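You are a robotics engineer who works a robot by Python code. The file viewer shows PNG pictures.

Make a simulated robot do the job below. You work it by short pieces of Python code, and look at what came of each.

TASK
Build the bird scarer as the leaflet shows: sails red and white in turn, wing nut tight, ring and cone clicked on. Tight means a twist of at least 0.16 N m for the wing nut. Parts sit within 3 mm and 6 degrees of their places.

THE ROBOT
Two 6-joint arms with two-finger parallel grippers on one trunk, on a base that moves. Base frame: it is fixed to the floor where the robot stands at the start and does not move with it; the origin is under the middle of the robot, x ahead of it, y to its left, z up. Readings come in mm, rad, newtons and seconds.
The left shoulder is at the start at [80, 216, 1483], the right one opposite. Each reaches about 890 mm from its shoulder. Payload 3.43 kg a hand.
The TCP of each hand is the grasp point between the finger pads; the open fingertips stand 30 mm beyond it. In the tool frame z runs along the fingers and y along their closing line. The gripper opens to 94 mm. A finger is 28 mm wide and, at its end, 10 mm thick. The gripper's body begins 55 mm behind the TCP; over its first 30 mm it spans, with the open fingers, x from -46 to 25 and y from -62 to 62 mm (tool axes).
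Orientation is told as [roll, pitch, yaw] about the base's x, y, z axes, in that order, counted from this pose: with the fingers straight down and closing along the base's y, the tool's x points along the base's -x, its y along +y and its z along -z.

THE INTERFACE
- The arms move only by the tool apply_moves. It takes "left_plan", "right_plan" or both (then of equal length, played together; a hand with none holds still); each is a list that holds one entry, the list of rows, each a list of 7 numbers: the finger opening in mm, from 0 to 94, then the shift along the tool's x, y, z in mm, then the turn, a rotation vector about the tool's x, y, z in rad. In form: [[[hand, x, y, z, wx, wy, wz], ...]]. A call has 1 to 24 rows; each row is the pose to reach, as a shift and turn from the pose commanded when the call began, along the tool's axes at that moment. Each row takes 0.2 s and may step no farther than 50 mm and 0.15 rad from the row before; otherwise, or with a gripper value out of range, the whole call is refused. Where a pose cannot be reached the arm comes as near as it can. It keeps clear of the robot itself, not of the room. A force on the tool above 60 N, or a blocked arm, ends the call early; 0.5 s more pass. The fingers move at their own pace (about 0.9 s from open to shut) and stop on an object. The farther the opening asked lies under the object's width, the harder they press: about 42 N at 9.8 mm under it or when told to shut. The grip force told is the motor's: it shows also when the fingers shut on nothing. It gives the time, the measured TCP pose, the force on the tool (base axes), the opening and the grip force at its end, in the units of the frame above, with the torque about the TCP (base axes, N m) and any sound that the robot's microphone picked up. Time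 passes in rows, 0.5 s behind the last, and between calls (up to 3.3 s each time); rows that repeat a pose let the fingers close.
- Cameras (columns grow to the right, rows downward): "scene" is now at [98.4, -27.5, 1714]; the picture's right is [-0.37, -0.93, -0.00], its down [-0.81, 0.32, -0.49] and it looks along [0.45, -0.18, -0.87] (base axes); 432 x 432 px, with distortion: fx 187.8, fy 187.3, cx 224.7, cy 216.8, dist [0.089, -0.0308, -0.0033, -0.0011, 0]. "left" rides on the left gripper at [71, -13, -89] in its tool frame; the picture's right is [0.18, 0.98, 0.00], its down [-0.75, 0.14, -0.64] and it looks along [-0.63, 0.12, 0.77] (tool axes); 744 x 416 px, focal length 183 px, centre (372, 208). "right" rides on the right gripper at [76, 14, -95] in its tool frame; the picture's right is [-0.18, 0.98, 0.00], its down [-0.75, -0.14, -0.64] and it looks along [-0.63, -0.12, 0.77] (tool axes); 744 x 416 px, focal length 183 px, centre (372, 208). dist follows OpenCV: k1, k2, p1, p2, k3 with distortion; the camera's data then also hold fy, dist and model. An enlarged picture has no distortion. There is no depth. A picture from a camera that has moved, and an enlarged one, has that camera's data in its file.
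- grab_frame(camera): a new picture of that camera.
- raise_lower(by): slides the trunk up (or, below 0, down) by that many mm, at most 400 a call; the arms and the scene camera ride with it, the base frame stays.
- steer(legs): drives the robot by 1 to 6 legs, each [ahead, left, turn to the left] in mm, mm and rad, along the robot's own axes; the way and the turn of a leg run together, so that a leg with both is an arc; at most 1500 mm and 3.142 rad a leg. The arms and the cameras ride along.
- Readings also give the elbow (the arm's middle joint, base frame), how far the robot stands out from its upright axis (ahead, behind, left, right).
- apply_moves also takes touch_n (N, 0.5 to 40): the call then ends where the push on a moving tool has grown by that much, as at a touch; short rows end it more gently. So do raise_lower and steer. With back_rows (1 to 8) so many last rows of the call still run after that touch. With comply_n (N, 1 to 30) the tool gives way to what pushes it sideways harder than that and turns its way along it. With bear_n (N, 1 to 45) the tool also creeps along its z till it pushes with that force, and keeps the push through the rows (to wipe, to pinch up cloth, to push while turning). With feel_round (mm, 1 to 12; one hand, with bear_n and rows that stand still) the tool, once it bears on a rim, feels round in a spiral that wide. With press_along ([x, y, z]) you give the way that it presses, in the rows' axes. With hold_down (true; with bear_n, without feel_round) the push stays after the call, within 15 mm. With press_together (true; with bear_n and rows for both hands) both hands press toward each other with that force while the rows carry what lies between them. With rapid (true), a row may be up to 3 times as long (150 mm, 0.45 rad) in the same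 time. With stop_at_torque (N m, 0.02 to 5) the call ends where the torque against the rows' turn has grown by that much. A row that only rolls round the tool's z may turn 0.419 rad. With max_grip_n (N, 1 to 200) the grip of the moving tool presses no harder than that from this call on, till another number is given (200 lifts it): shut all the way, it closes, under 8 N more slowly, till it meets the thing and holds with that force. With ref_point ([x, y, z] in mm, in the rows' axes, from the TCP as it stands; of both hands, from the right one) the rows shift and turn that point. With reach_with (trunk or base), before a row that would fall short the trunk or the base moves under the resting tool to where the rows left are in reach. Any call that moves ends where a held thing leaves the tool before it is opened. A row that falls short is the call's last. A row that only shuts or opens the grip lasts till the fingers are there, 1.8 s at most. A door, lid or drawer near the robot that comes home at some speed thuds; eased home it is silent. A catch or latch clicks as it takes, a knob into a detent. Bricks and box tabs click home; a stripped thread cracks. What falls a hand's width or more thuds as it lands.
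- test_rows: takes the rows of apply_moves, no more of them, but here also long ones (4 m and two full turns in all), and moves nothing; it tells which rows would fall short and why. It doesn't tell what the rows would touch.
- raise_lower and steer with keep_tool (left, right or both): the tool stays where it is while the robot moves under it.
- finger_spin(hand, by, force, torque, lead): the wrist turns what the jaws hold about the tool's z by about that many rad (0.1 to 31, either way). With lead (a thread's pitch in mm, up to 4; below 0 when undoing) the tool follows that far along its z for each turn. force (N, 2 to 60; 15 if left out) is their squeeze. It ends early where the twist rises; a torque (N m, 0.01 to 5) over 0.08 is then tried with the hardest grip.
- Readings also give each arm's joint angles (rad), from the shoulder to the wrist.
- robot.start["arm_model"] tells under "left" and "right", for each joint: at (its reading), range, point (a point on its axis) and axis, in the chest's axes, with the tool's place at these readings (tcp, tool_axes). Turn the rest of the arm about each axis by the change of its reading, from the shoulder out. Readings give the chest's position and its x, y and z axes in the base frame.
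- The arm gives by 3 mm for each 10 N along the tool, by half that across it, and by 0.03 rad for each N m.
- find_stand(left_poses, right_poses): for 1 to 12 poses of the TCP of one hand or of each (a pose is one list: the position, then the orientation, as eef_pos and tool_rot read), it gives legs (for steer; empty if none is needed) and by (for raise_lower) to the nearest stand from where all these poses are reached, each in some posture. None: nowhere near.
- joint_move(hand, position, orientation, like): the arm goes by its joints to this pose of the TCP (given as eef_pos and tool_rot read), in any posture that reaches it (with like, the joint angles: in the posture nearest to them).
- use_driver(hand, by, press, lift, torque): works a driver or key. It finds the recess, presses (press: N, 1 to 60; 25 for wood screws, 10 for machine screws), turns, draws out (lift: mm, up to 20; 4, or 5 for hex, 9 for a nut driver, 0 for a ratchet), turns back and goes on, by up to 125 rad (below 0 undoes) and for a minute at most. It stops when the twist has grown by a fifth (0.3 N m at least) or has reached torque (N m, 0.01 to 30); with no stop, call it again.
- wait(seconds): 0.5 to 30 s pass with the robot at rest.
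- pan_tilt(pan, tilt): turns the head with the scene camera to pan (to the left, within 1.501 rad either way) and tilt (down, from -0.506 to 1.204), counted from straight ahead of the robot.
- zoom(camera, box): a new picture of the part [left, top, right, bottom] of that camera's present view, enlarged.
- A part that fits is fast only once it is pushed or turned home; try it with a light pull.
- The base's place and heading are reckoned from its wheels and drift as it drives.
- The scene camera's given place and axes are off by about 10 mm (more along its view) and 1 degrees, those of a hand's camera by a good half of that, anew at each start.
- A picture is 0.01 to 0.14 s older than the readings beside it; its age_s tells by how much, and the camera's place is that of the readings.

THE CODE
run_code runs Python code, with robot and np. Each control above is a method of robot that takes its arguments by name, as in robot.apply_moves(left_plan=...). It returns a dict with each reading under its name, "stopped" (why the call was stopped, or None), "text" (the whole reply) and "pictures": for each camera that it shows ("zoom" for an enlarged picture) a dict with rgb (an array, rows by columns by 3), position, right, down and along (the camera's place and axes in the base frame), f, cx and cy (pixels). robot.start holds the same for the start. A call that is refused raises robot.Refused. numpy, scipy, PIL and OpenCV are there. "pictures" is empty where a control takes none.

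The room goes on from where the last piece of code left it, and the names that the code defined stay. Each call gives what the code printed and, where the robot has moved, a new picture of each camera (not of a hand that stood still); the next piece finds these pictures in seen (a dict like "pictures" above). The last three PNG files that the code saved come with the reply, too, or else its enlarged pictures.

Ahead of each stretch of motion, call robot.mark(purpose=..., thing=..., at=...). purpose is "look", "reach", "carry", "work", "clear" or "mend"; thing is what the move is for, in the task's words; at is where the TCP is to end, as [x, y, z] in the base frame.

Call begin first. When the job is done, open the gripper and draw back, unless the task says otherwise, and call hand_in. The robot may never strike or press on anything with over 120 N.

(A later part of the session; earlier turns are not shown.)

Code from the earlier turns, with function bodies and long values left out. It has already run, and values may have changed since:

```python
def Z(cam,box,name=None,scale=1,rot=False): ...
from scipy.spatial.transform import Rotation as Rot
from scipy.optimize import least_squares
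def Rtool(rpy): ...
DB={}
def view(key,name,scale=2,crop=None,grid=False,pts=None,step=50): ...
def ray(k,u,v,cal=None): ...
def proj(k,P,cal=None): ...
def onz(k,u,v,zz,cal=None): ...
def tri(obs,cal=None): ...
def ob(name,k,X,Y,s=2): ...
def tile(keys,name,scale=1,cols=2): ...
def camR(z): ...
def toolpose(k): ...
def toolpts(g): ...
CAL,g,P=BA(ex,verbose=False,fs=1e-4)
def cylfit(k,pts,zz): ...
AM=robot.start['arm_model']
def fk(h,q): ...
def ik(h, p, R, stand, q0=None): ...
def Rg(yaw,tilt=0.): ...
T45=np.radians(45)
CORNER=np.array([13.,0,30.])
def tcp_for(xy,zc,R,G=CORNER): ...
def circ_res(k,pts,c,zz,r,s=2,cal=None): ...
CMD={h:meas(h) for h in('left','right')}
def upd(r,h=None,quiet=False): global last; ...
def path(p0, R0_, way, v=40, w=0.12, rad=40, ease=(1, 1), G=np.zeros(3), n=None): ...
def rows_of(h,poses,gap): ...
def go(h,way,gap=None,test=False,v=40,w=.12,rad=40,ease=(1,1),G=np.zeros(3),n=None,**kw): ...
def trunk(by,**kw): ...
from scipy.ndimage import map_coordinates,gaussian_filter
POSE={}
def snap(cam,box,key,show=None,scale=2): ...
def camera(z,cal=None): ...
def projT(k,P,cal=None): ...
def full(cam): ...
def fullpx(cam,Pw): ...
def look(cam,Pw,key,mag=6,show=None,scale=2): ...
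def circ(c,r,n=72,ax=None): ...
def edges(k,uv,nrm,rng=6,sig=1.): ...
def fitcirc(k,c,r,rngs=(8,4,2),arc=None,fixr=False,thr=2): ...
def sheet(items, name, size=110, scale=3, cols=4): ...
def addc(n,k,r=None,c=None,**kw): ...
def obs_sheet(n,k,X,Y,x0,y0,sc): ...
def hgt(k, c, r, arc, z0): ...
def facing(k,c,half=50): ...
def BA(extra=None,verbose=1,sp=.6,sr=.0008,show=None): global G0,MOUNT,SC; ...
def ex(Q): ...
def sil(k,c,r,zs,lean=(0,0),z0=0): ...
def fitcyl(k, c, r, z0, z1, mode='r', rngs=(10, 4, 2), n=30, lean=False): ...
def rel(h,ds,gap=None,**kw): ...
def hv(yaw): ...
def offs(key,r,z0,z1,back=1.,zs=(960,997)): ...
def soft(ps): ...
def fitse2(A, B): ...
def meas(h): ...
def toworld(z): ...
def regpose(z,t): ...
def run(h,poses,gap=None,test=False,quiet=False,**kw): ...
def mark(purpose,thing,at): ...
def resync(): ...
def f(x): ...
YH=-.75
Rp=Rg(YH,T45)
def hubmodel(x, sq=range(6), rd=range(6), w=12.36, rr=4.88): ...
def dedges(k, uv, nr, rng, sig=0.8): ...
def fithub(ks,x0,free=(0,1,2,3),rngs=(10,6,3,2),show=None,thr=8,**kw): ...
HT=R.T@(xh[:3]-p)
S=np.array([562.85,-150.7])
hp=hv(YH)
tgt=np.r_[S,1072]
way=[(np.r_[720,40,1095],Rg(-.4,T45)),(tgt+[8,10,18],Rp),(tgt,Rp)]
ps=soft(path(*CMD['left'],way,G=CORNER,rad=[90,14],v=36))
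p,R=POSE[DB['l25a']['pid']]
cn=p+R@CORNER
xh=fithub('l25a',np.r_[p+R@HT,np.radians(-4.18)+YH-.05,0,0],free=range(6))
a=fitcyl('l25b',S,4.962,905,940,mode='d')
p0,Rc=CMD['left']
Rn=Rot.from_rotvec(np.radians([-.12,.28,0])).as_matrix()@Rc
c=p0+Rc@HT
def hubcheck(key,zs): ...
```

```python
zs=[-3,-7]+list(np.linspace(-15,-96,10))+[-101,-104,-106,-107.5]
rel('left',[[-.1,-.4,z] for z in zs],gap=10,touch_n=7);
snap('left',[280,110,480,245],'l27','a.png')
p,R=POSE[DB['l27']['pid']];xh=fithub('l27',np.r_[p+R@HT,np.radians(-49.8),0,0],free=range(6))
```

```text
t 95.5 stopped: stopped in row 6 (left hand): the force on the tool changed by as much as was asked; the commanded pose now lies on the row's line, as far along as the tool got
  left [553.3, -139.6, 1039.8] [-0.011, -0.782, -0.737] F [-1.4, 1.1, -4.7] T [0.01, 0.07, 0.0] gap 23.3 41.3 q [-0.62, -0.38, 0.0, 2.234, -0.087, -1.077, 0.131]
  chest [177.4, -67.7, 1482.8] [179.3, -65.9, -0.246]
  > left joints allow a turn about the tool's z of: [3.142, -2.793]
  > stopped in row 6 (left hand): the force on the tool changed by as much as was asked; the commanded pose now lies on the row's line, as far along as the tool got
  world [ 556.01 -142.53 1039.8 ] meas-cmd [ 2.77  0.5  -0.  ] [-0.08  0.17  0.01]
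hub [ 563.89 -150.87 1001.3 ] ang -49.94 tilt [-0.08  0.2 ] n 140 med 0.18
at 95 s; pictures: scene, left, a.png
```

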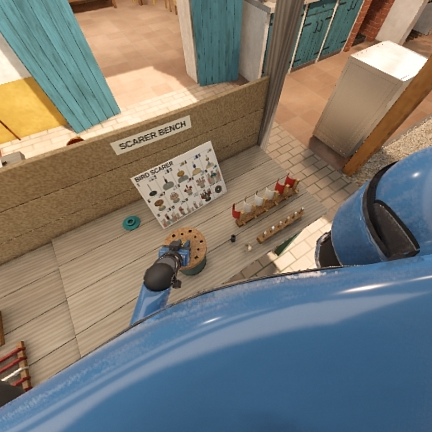

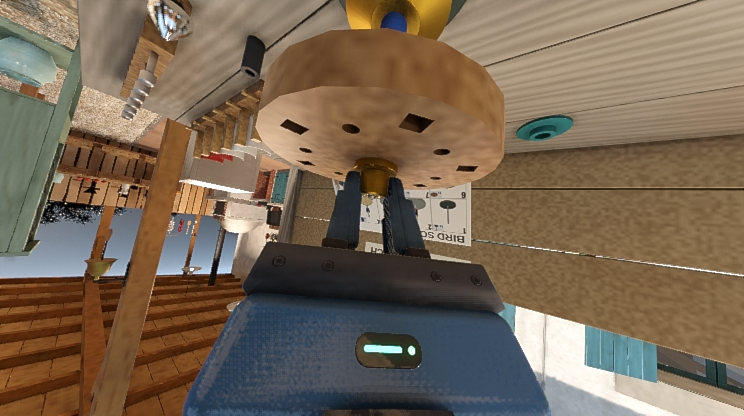

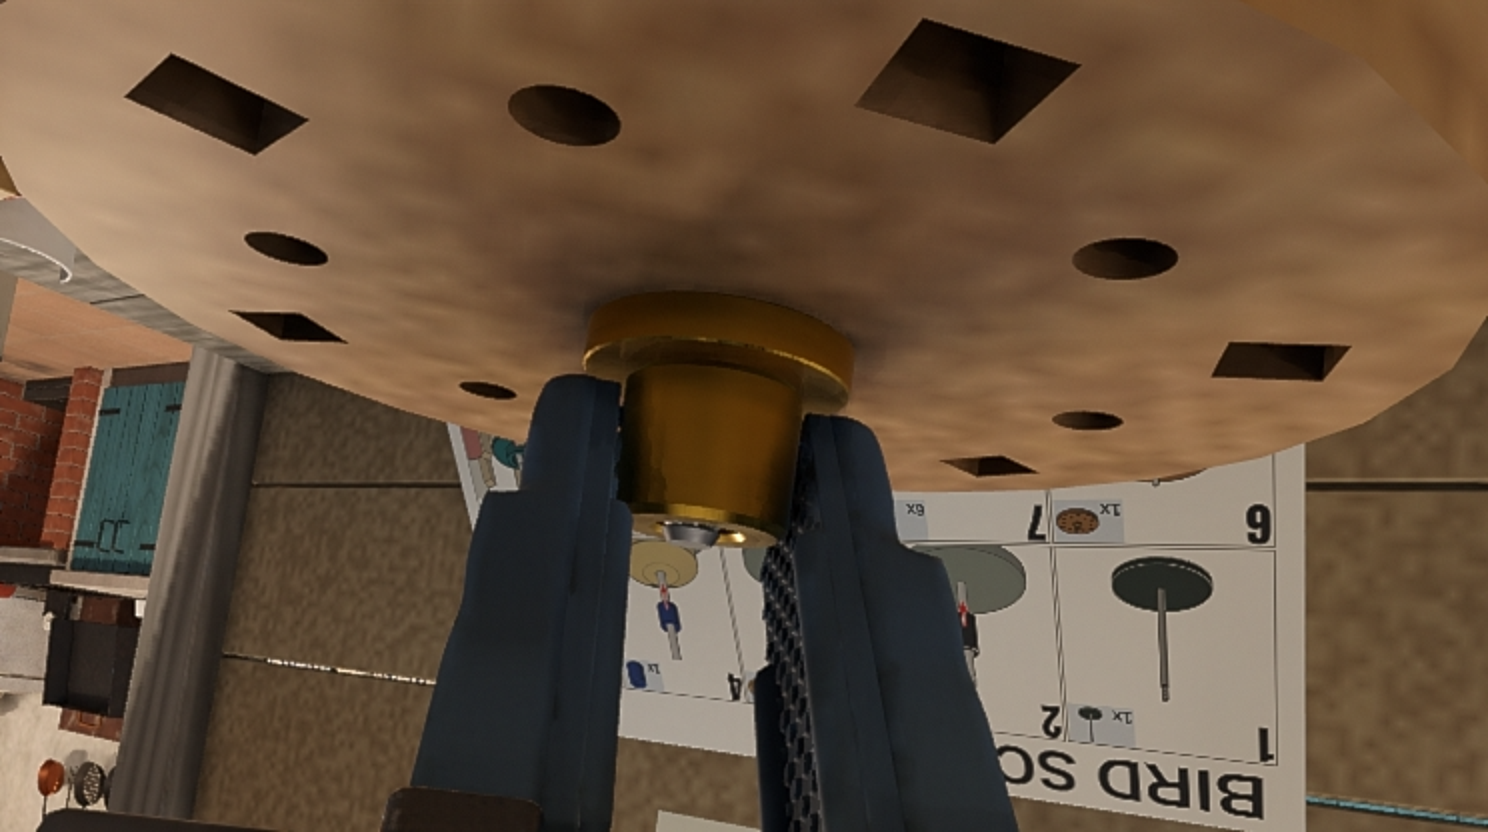

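```python
zs=[-1,-4]+list(np.linspace(-12,-66,8))+[-71,-74,-76,-77.5]
rel('left',[[-.8,.55,z] for z in zs],gap=10,touch_n=8);
snap('left',[280,110,480,245],'l28','a.png')
p,R=POSE[DB['l28']['pid']];xh=fithub('l28',np.r_[p+R@HT,np.radians(-49.8),0,0],free=range(6))
```

```text
t 99.5 stopped: None
  left [550.7, -139.9, 962.7] [-0.01, -0.787, -0.741] F [2.1, 0.2, 1.7] T [0.01, -0.04, 0.03] gap 23.3 42.3 q [-0.628, -0.394, 0.0, 2.002, -0.117, -0.827, 0.173]
  chest [178.2, -66.9, 1482.2] [179.2, -66.0, -0.246]
  > left joints allow a turn about the tool's z of: [3.142, -2.793]
  world [ 553.41 -142.81  962.7 ] meas-cmd [ 0.97 -0.34  0.4 ] [-0.24 -0.07 -0.18]
hub [ 561.49 -150.97  924.74] ang -50.13 tilt [-0.26 -0.03] n 140 med 0.17
at 100 s; pictures: scene, left, a.png
```

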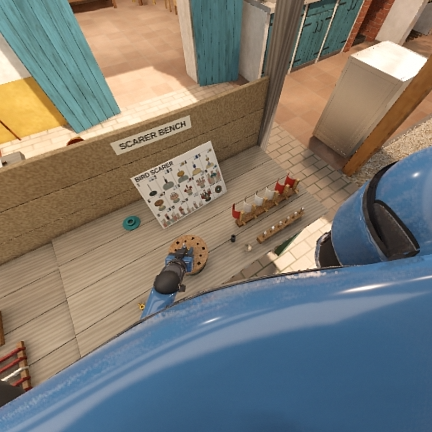

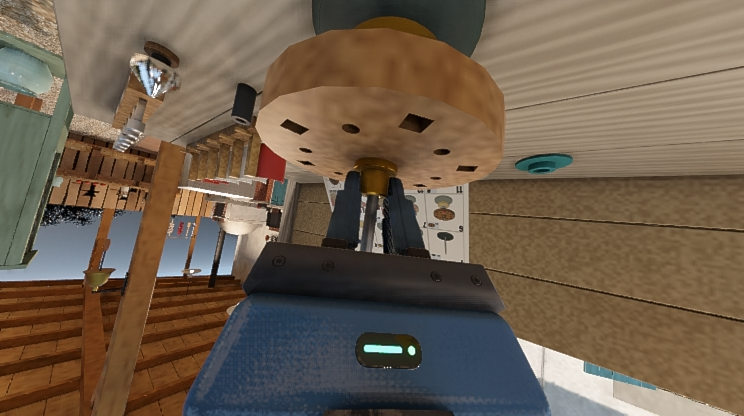

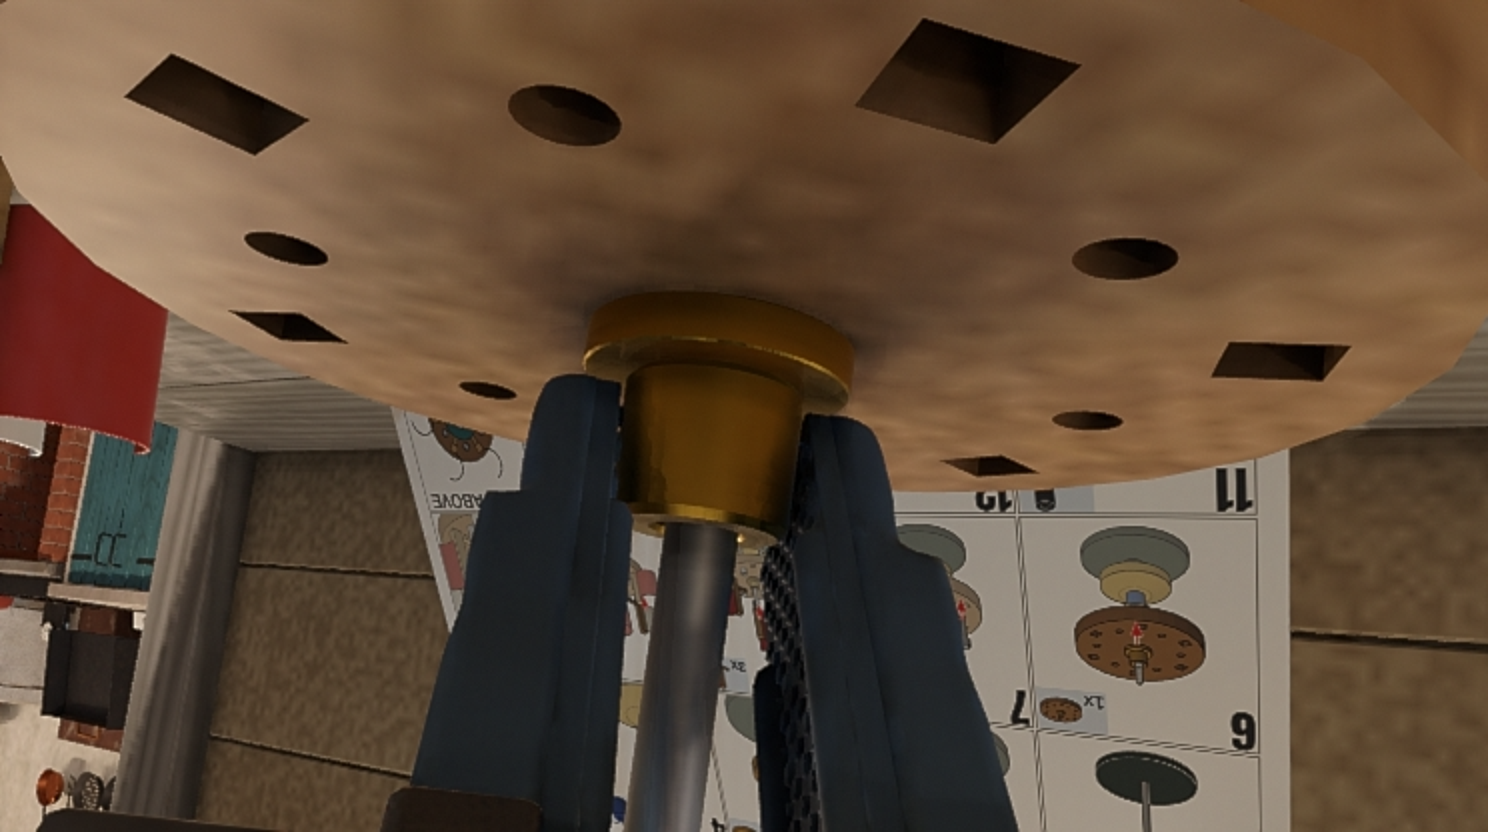

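```python
c0=CMD['left'][0]+CMD['left'][1]@CORNER
YR=-.2;Rr=Rg(YR);ringp=np.r_[928.3,-8.3,0]
end=ringp+[0,0,1072]+Rr@CORNER
way=[(c0-hp*85+[0,0,14],Rp),(np.r_[640,45,1010],Rg(-.35,.6)),(end,Rr)]
ps=[CMD['left']]+path(*CMD['left'],way,G=CORNER,rad=[40,110],v=42)
run('left',ps,gap=60,test=True)
print(min(np.linalg.norm(p[:2]-S) for p,_ in ps[5:]))
mark('clear','hub',c0-hp*60-Rp@CORNER)
mark('reach','ring',ringp+[0,0,845])
run('left',ps,gap=[42,48]+list(np.linspace(50,62,len(ps)-2)));
look('scene',np.r_[S,935],'s29');xs=fithub('s29',np.r_[S,924.8,np.radians(-50),0,0],free=(0,1,3),rngs=(6,3,2),show='a.png')
```

```text
17 rows: every row is in reach
123.85345910682314
t 104.8 stopped: None
  left [925.6, -0.9, 1070.7] [-0.002, 0.0, -0.192] F [0.2, -0.7, 0.9] T [0.03, -0.02, -0.01] gap 62.3 0.0 q [0.047, 0.923, 0.0, 0.71, 0.002, -1.634, 0.003]
  chest [178.1, -67.0, 1482.1] [179.2, -65.9, -0.246]
  > left joints allow a turn about the tool's z of: [2.967, -2.967]
  world [ 929.01   -5.72 1070.7 ] meas-cmd [ 0.71  2.58 -1.3 ] [-0.11  0.02  0.17]
hub [ 562.18 -151.25  924.8 ] ang -49.95 tilt [0. 0.] n 160 med 0.09
at 105 s; pictures: scene, left, a.png
```

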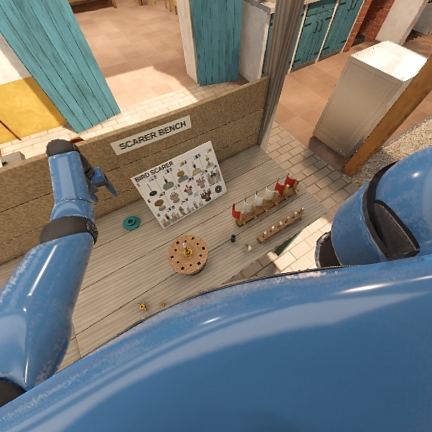

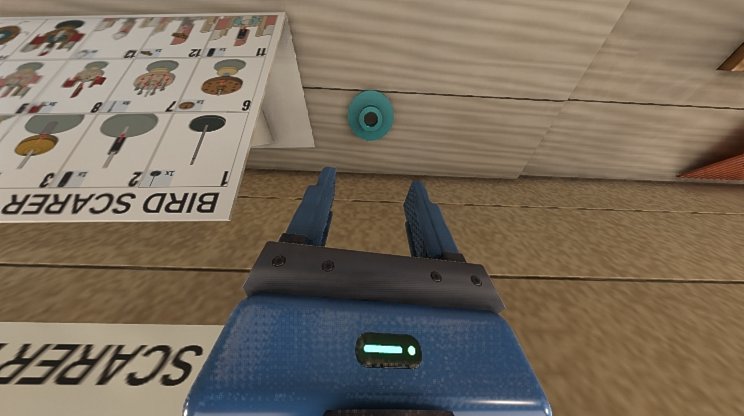

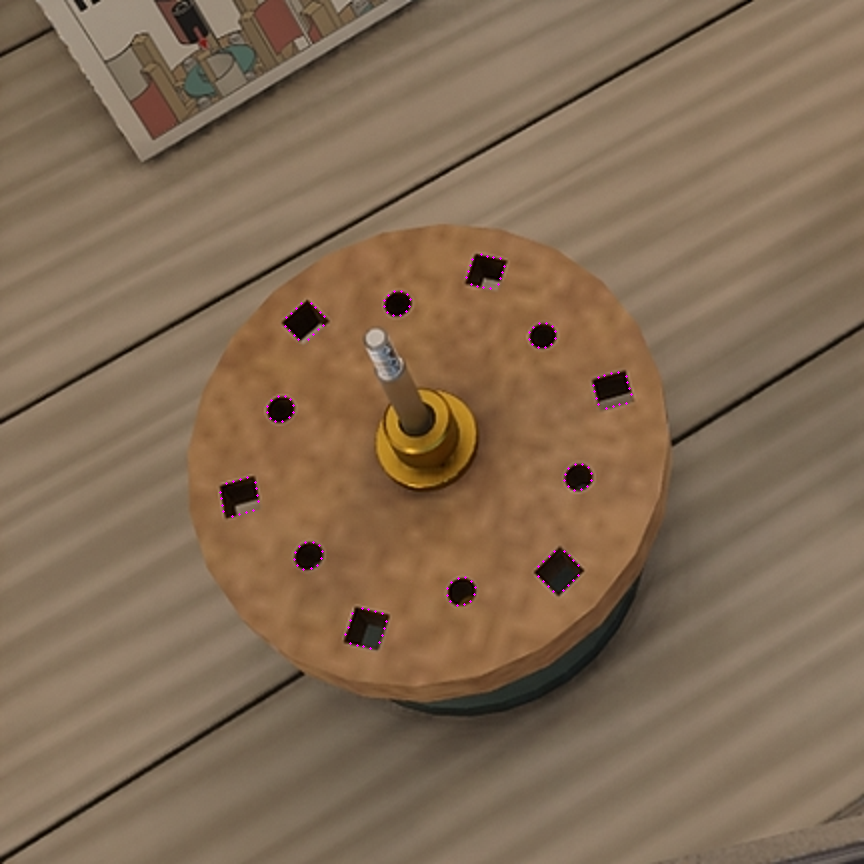

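```python
look('left',P['ringtop'],'l29');it=addc('ringtop','l29',r=20.8,rngs=(8,4,2));print(fitcirc('l29',np.r_[P['ringtop'][:2],806],43,rngs=(8,4,2)))
Z('left',[0,10,290,230],'b.png',2,True)
trunk(-200)
look('left',P['ringtop'],'l30',mag=4,show='a.png');it=addc('ringtop','l30',r=20.8,rngs=(10,4,2));print(fitcirc('l30',np.r_[P['ringtop'][:2],806],43,rngs=(8,4,2)))
BA(ex,show=['ringtop'])
p,R=POSE[DB['l30']['pid']];print(p,p-CMD['left'][0])
```

```text
ringtop l29 [929.68  -8.93 820.12] 20.79 0.22
(array([930.05,  -8.95, 806.  ]), np.float64(42.83567077318267), np.float64(0.26373641933674313))
t 108.0 stopped: None
  left [926.5, -0.9, 872.3] [-0.002, 0.0, -0.193] F [-0.2, 0.4, 0.1] T [-0.02, 0.02, 0.0] gap 62.3 0.0 q [0.047, 0.925, 0.0, 0.71, 0.002, -1.634, 0.003]
  right [243.4, -808.9, 825.0] [0.001, 0.0, -0.244] F [0.5, 0.0, 0.4] T [0.0, -0.02, 0.01] gap 94.1 0.2 q [1.25, 0.475, 0.0, 1.377, 0.0, -1.852, -1.25]
  chest [178.2, -67.4, 1283.4] [179.3, -65.9, -0.246]
ringtop l30 [929.53  -8.2  820.12] 20.81 0.2
(array([930.19,  -8.26, 806.  ]), np.float64(42.8884744137309), np.float64(0.31120756655705295))
cost 26.0 114
scene [-1.8   7.92 -4.03] [-0.02  1.04  0.59] sd [1.96 2.19 1.51] [0.13 0.11 0.05]
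left [ -0.19  -4.14 -21.9 ] [-0.1  -0.11  0.19] sd [0.18 0.43 0.63] [0.07 0.06 0.05]
right [-1.12  0.98  0.91] [-0.22 -0.74 -0.36] sd [0.12 0.42 0.58] [0.08 0.04 0.04]
g [ 13.64  48.04  30.28  24.55  39.54  21.7  -64.1 ] [  87.89  -16.35 -103.15] [ 74.89  12.66 -94.93]
('left', 108.0) [-0.21 -0.07 -0.12] [-0.  0. -0.]
ringtop [929.44  -8.29 819.59] [0.59 0.38 0.63] [0.3 0.5 0.2 0.6 0.2 0.3 0.5 0.2]
[929.87  -5.91 872.37] [1.57 2.39 0.37]
at 108 s; pictures: scene, right, left, b.png, a.png
```

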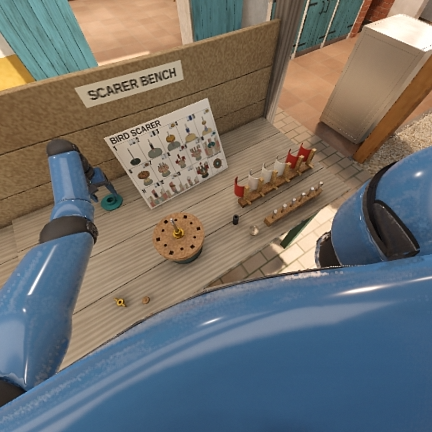

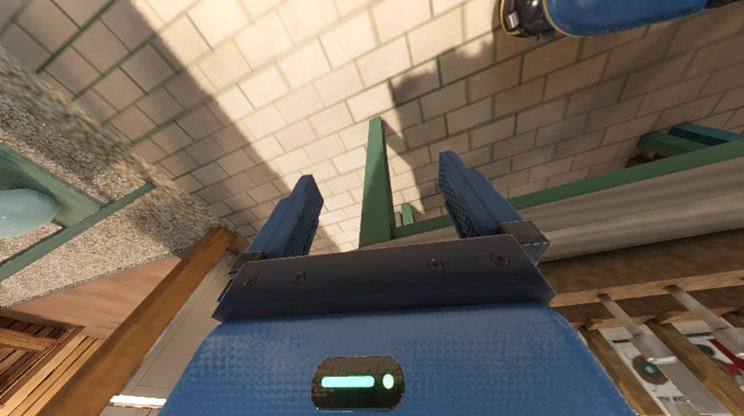

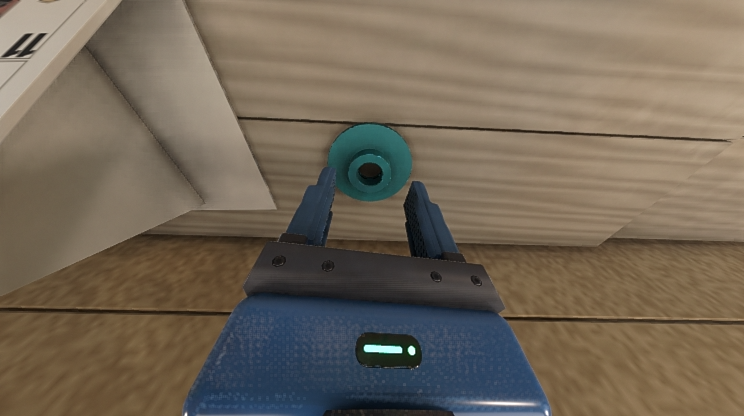

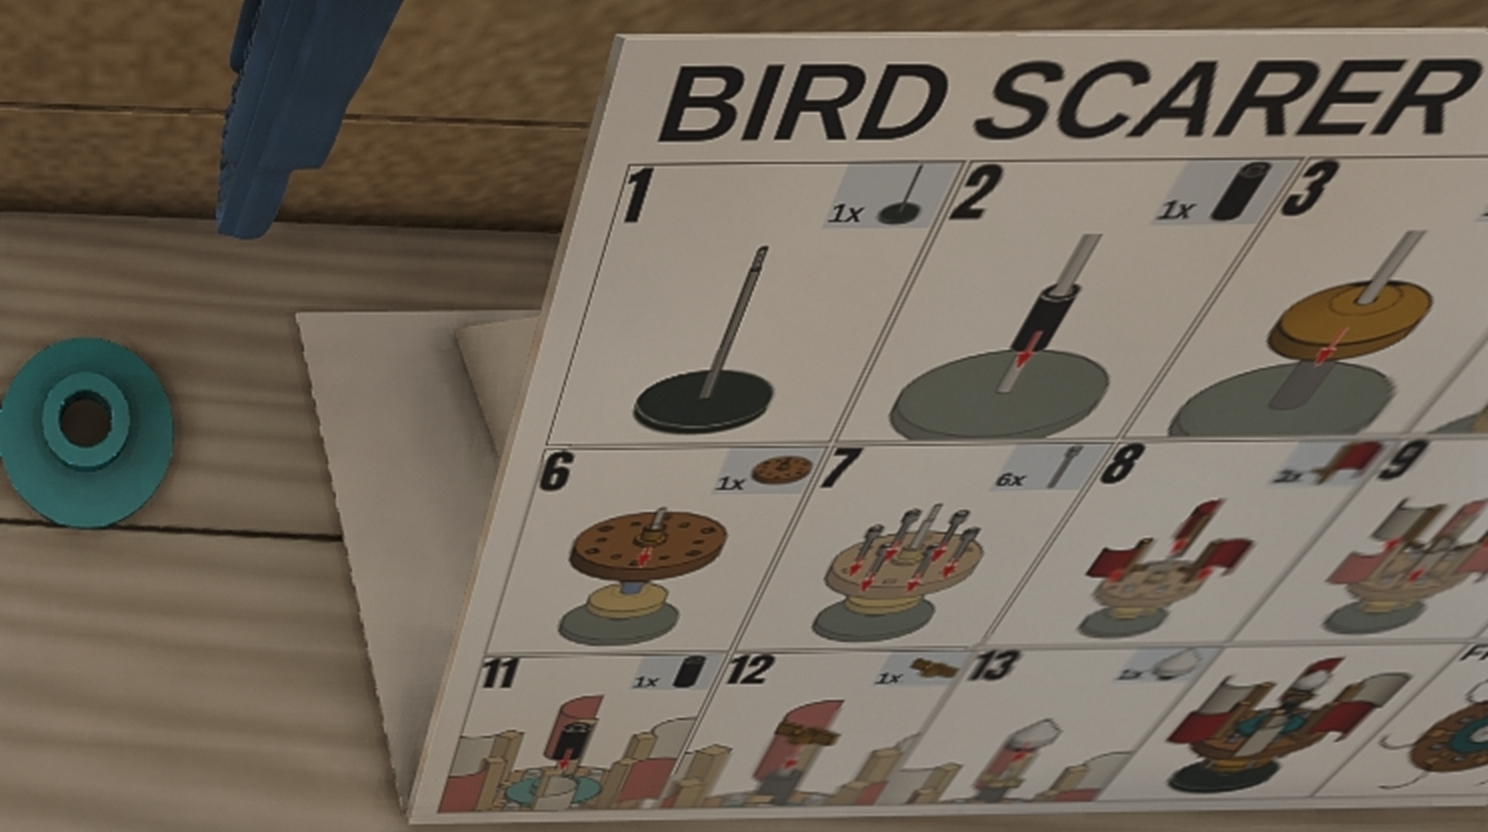

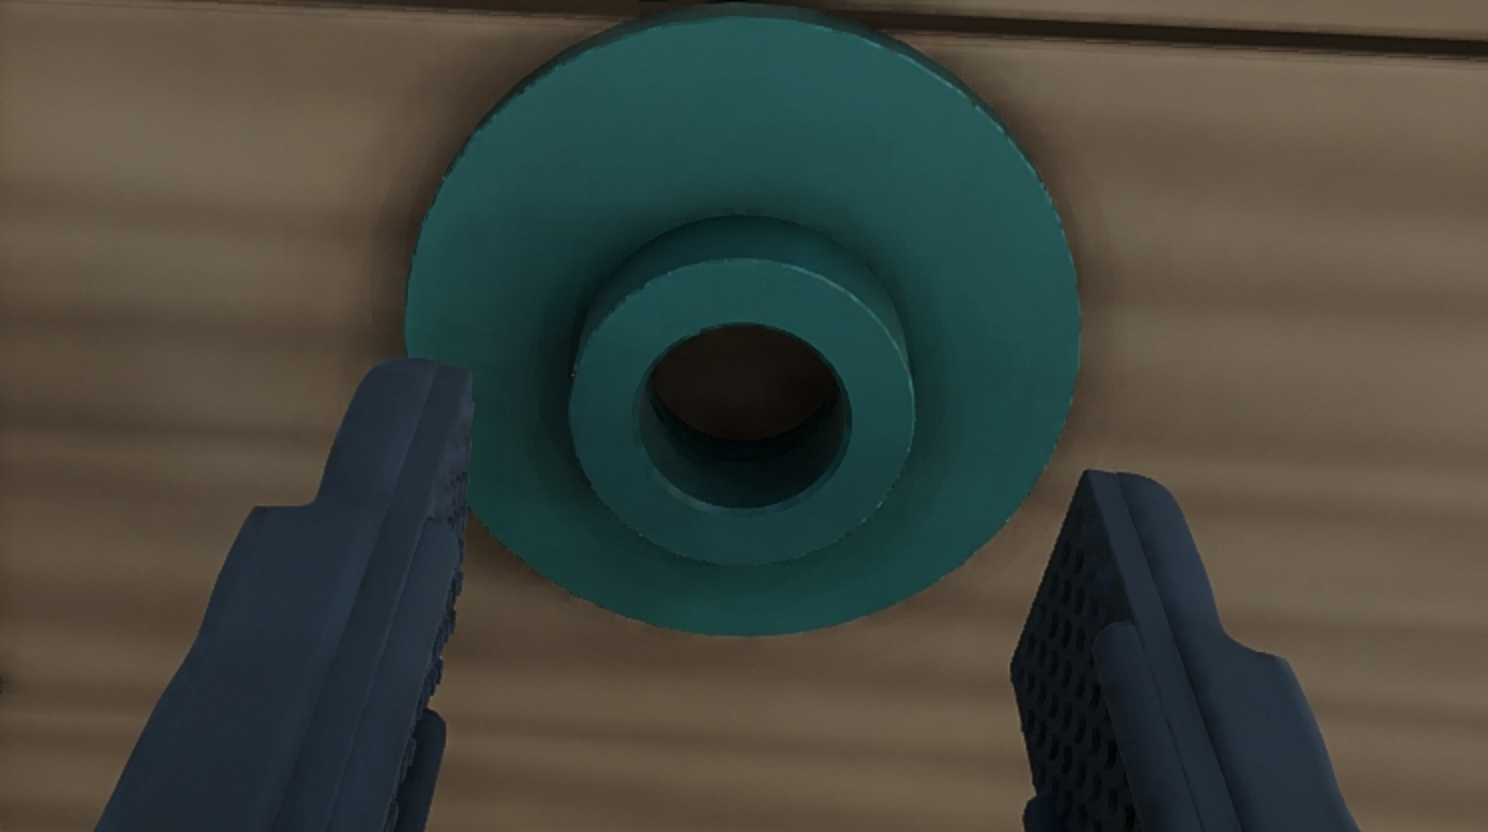

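```python
print('post top toe/left corner',tri([('l6sail',888/2,742/2),('s0b',266/2,305/2)]))
print('post top toe/right corner',tri([('l6sail',843/2,737/2),('s0b',298/2,293/2)]))
print('post foot toe/left corner',tri([('l6sail',930/2,349/2),('s0b',240/2,416/2)]))
look('scene',[575,-500,870],'s30a',show='a.png');look('scene',[565,-760,870],'s30b',show='b.png')
snap('right',[540,280,744,416],'r30','c.png')
```

```text
post top toe/left corner (array([ 580.74, -470.38,  908.26]), array([0.32, 0.32]))
post top toe/right corner (array([ 579.75, -486.4 ,  909.35]), array([1.04, 1.04]))
post foot toe/left corner (array([ 575.94, -473.04,  825.15]), array([1.78, 1.78]))
at 108 s; pictures: a.png, b.png, c.png
```

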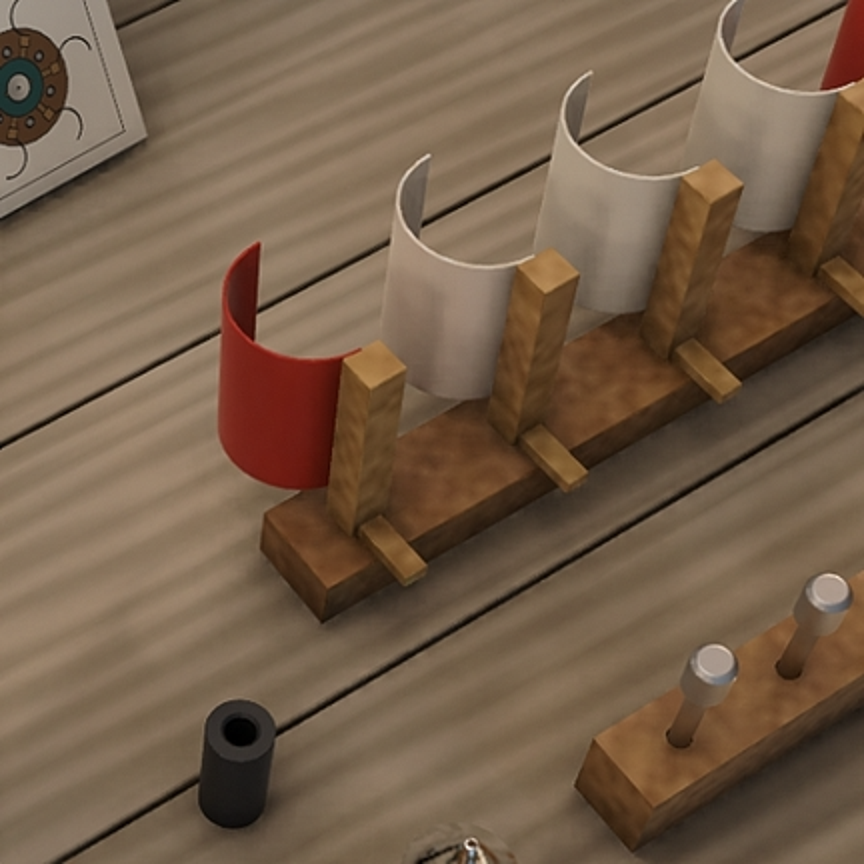

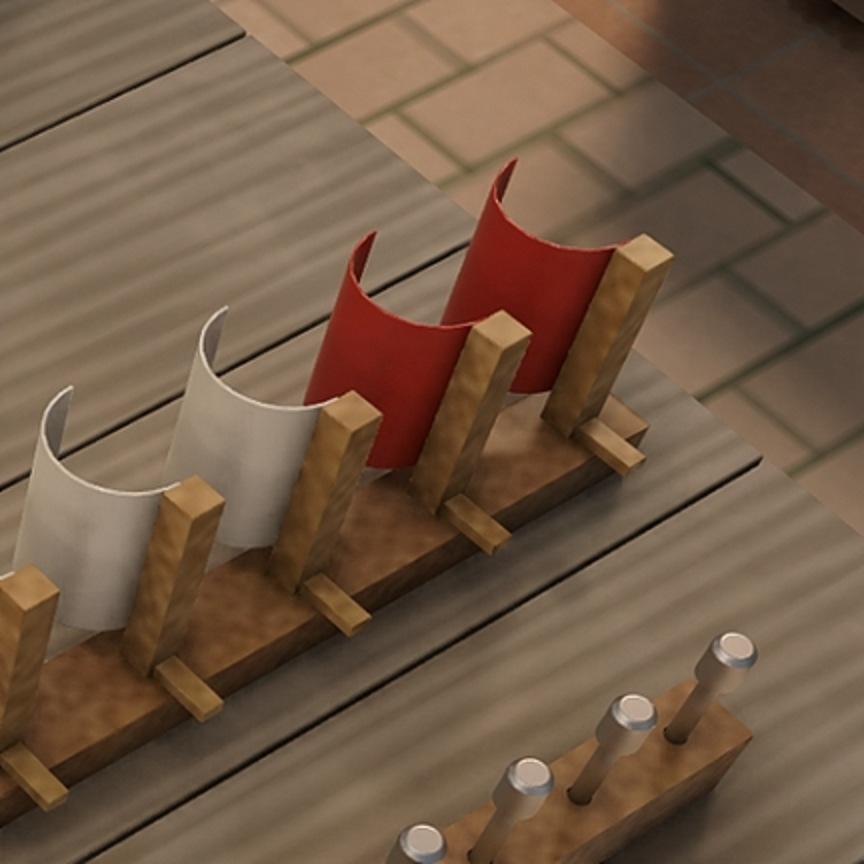

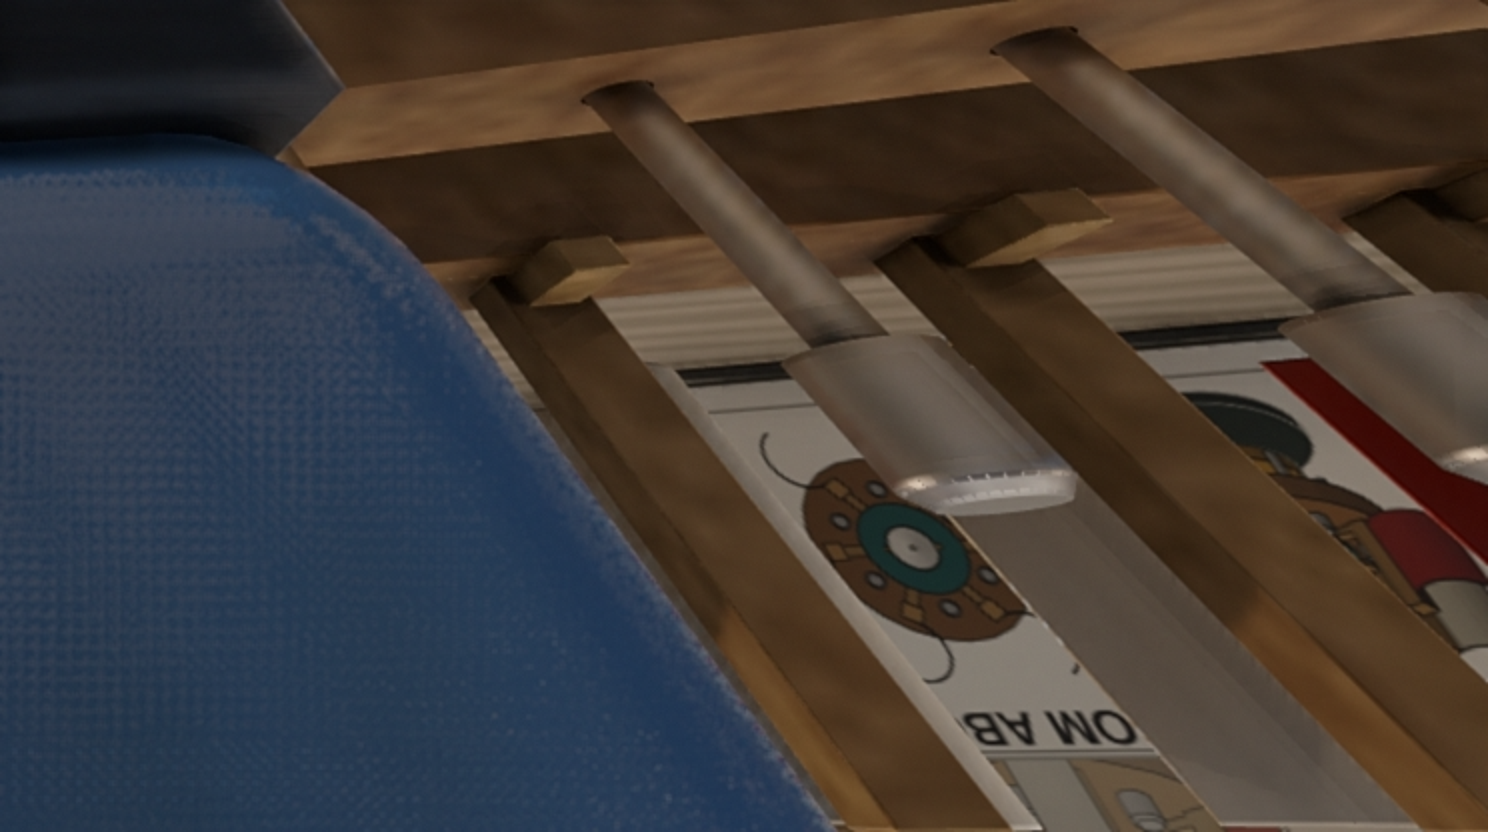

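```python
p0,Rc=CMD['left']
run('left',soft(path(p0,Rc,[(p0+[.5,-1.3,-27.5],Rc)],v=10)),gap=56);
def ringfit(k,x0):
    # both circles, known radii; free x,y,z
    x=np.array(x0,float)
    for rng in(8,4,2):
        D=[]
        for dz,r_ in((0,20.8),(-14,42.85)):
            uv=proj(k,circ(x+[0,0,dz],r_));t=np.roll(uv,-1,0)-np.roll(uv,1,0);t/=np.linalg.norm(t,axis=1)[:,None];nr=np.c_[t[:,1],-t[:,0]];e,st=edges(k,uv,nr,rng);D.append((dz,r_,e,nr,st>2))
        s=least_squares(lambda y:np.concatenate([((proj(k,circ(y+[0,0,dz],r_))-e)*nr).sum(1)[ok] for dz,r_,e,nr,ok in D]),x,loss='cauchy',f_scale=max(rng/6,.4));x=s.x
    p,R=POSE[DB[k]['pid']];print('ring',x,'in tool',R.T@(x-p),np.median(abs(s.fun)).round(2));return x
ringfit('l30',[929.6,-8.25,820]);look('left',[929.6,-8.25,812],'l31',mag=3.6,show='a.png');xr=ringfit('l31',[929.6,-8.25,820])
```

```text
t 109.6 stopped: None
  left [927.6, -2.7, 843.4] [-0.002, 0.0, -0.193] F [0.9, -0.9, 0.7] T [-0.02, -0.01, -0.01] gap 56.1 0.0 q [0.045, 0.949, 0.0, 0.572, 0.002, -1.522, 0.005]
  chest [178.5, -67.6, 1283.4] [179.3, -65.9, -0.246]
  > left joints allow a turn about the tool's z of: [2.967, -2.967]
  world [931.    -7.53 843.4 ] meas-cmd [ 2.2   2.07 -1.1 ] [-0.11  0.02  0.11]
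ring [929.95  -8.29 819.3 ] in tool [-0.55 -2.21 53.07] 0.54
ring [930.14  -8.67 819.62] in tool [-0.03 -1.3  25.07] 0.46
at 110 s; pictures: scene, left, a.png
```

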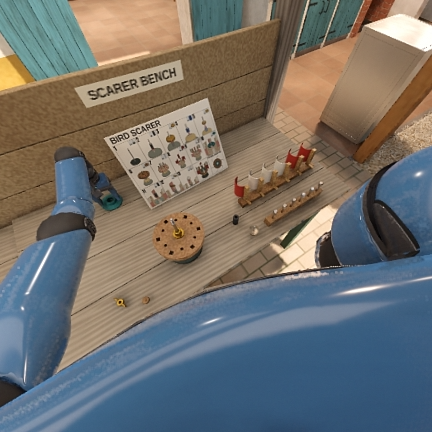

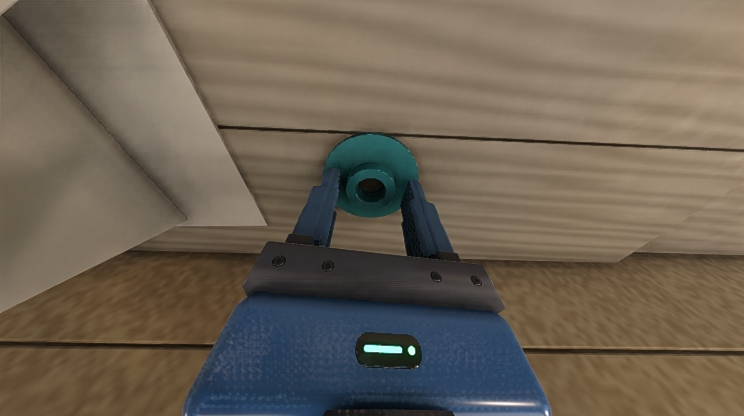

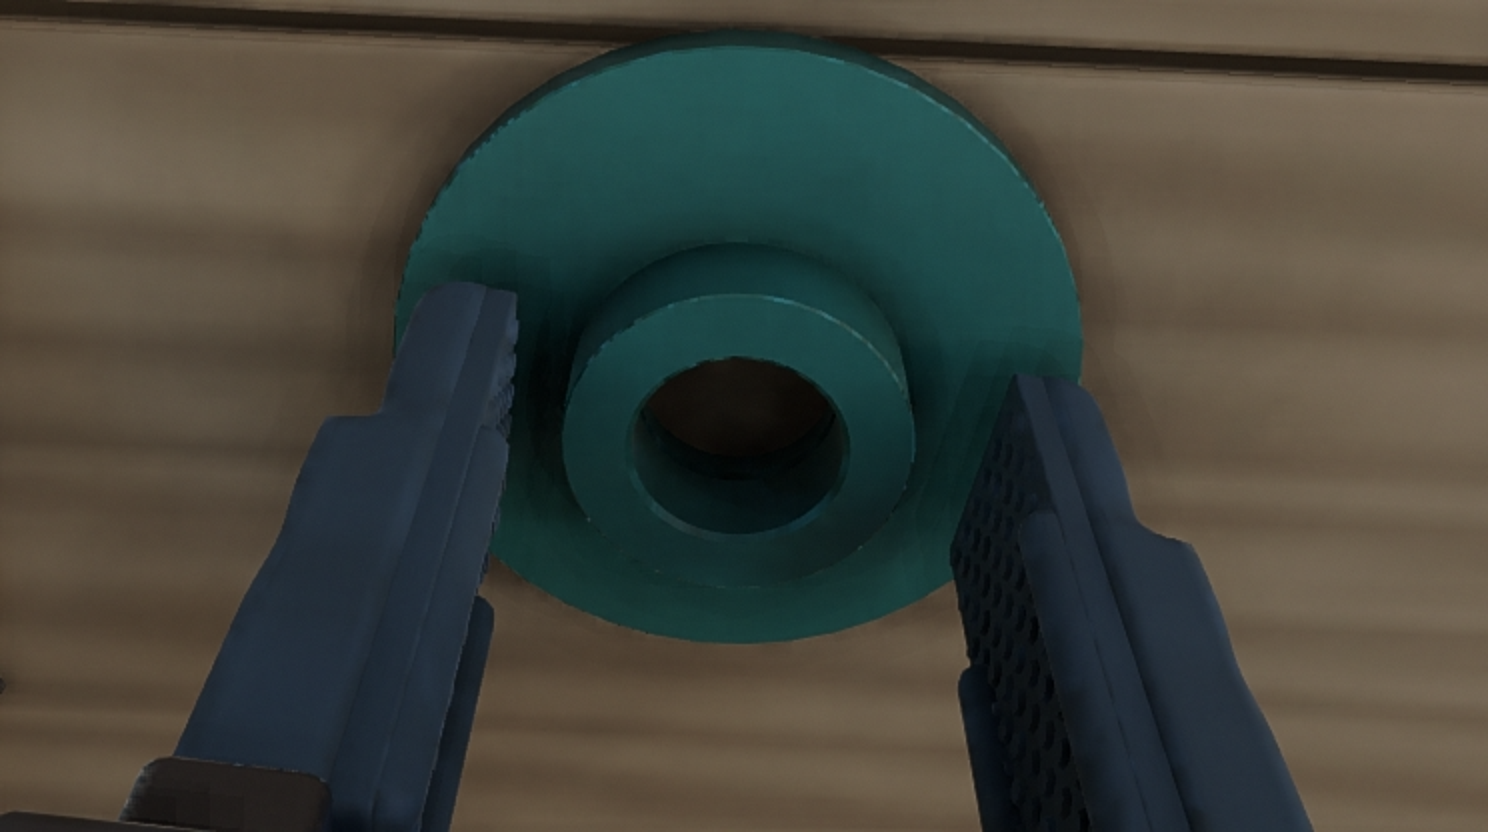

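```python
rel('left',[[0,-1,0],[0,-1,0]],gap=[56,29]);
look('left',[929.6,-8.25,812],'l32',mag=3.6);xr=ringfit('l32',[930,-8.3,820])
mark('carry','ring',[703,19,1066])
trunk(220)
look('left',[929.6,-8.25,1032],'l33',mag=3.6,show='a.png');xr=ringfit('l33',[930,-8.3,1040])
st=(24.6,-305,.12,1503)
for n,h,p,yaw in [('pin0','right',(442,-503,900),0),('pin5','right',(427,-753,900),-.3),('sail0','right',(585,-478,910),-.06),('sail5','right',(558,-855,910),-.06),
  ('h10','right',(625,-140,1012),.17),('h70','right',(584,-92,1012),1.22),('h130','right',(522,-103,1012),2.27),('h190','right',(500,-162,1045),3.32),('h250','right',(540,-210,1045),-1.92),('h310','right',(603,-200,1045),-.87),
  ('ring','left',(562,-151,1082),-.15),('ringlow','left',(562,-151,976),-.15),('nut','left',(520,118,834),.39),('tube','right',(527,-378,860),.3),('cone','right',(447,-408,860),.3)]:
    q0=np.array(AM[h]['at']);
    if h=='right': az=np.arctan2(p[1]+510,p[0]-130);q0[0]=.12-az;q0[6]=az-yaw
    print(n,*ik(h,p,Rg(yaw),st,q0))
snap('scene',[300,40,432,172],'s33','b.png')
```

```text
t 110.4 stopped: None
  left [925.9, -3.6, 843.7] [0.0, 0.0, -0.192] F [-0.1, 0.5, -0.1] T [0.02, 0.06, -0.01] gap 39.9 41.6 q [0.044, 0.949, 0.0, 0.569, 0.0, -1.52, 0.009]
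  chest [178.4, -67.6, 1283.4] [179.3, -65.9, -0.246]
  > left joints allow a turn about the tool's z of: [2.967, -2.967]
  world [929.3   -8.42 843.7 ] meas-cmd [ 0.5   2.18 -0.8 ] [-0.   -0.    0.17]
ring [930.69  -8.44 818.6 ] in tool [-0.42  0.26 25.55] 0.44
t 113.7 stopped: None
  left [926.6, -2.9, 1061.8] [-0.002, 0.002, -0.192] F [-0.2, 0.1, -0.7] T [0.02, -0.01, 0.02] gap 39.9 41.3 q [0.044, 0.951, 0.0, 0.565, 0.002, -1.517, 0.007]
  right [244.0, -807.6, 1045.4] [0.001, 0.0, -0.244] F [0.0, -1.2, 0.0] T [-0.02, -0.02, 0.0] gap 94.1 0.0 q [1.25, 0.473, 0.0, 1.379, 0.0, -1.852, -1.25]
  chest [179.4, -67.1, 1501.8] [179.3, -65.9, -0.246]
ring [ 929.35   -8.57 1038.93] in tool [ 0.67 -0.13 23.94] 0.4
pin0 [ 0.1  -0.12  0.    1.7   0.   -1.58  0.02] 1.8917937839278228e-11 [ 124.25 -509.56 1139.  ]
pin5 [ 0.81  0.08  0.    1.48 -0.   -1.56 -0.39] 2.319501269951024e-13 [ 181.67 -552.11 1145.26]
sail0 [ 0.05  0.3   0.    1.23  0.   -1.52  0.13] 1.8674687130136395e-13 [ 270.45 -499.74 1167.46]
sail5 [ 0.8   0.69  0.    0.57 -0.   -1.26 -0.62] 7.181542847705487e-13 [ 331.74 -672.53 1247.94]
h10 [-0.52  0.95  0.    0.4   0.   -1.35  0.47] 4.324281715311747e-12 [ 383.05 -320.45 1322.24]
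h70 [-0.62  0.94  0.    0.43  0.   -1.36 -0.48] 4.4483080750501696e-13 [ 360.77 -297.09 1318.33]
h130 [-0.68  0.64  0.    0.99  0.   -1.63 -1.47] 1.9606026370730504e-13 [ 300.33 -332.62 1234.35]
h190 [-0.63  0.46  0.    1.41  0.   -1.86 -2.57] 2.359809114433503e-13 [ 270.42 -377.37 1194.32]
h250 [-0.51  0.46  0.    1.4   0.   -1.86  2.55] 3.0943720138410883e-13 [ 285.69 -395.59 1194.41]
h310 [-0.46  0.64  0.    1.09  0.   -1.73  1.45] 1.7512842823849841e-12 [ 335.73 -374.74 1234.78]
ring [-0.26  0.43  0.    1.57 -0.   -2.   -0.01] 1.0059857827272038e-10 [ 260.68 -107.57 1189.2 ]
ringlow [-0.26  0.38  0.    1.31 -0.   -1.69 -0.01] 1.7387828731965472e-13 [ 245.51 -105.38 1180.67]
nut [ 0.3   0.52  0.    0.61 -0.   -1.13 -0.03] 2.2403465291313714e-11 [ 272.51    6.47 1207.98]
tube [-0.2   0.21  0.    1.18  0.   -1.4   0.02] 3.760105549402225e-13 [ 236.31 -474.17 1156.74]
cone [-0.19 -0.04  0.    1.49  0.   -1.45  0.01] 1.020479819469106e-12 [ 150.96 -502.64 1139.65]
at 114 s; pictures: scene, right, left, a.png, b.png
```

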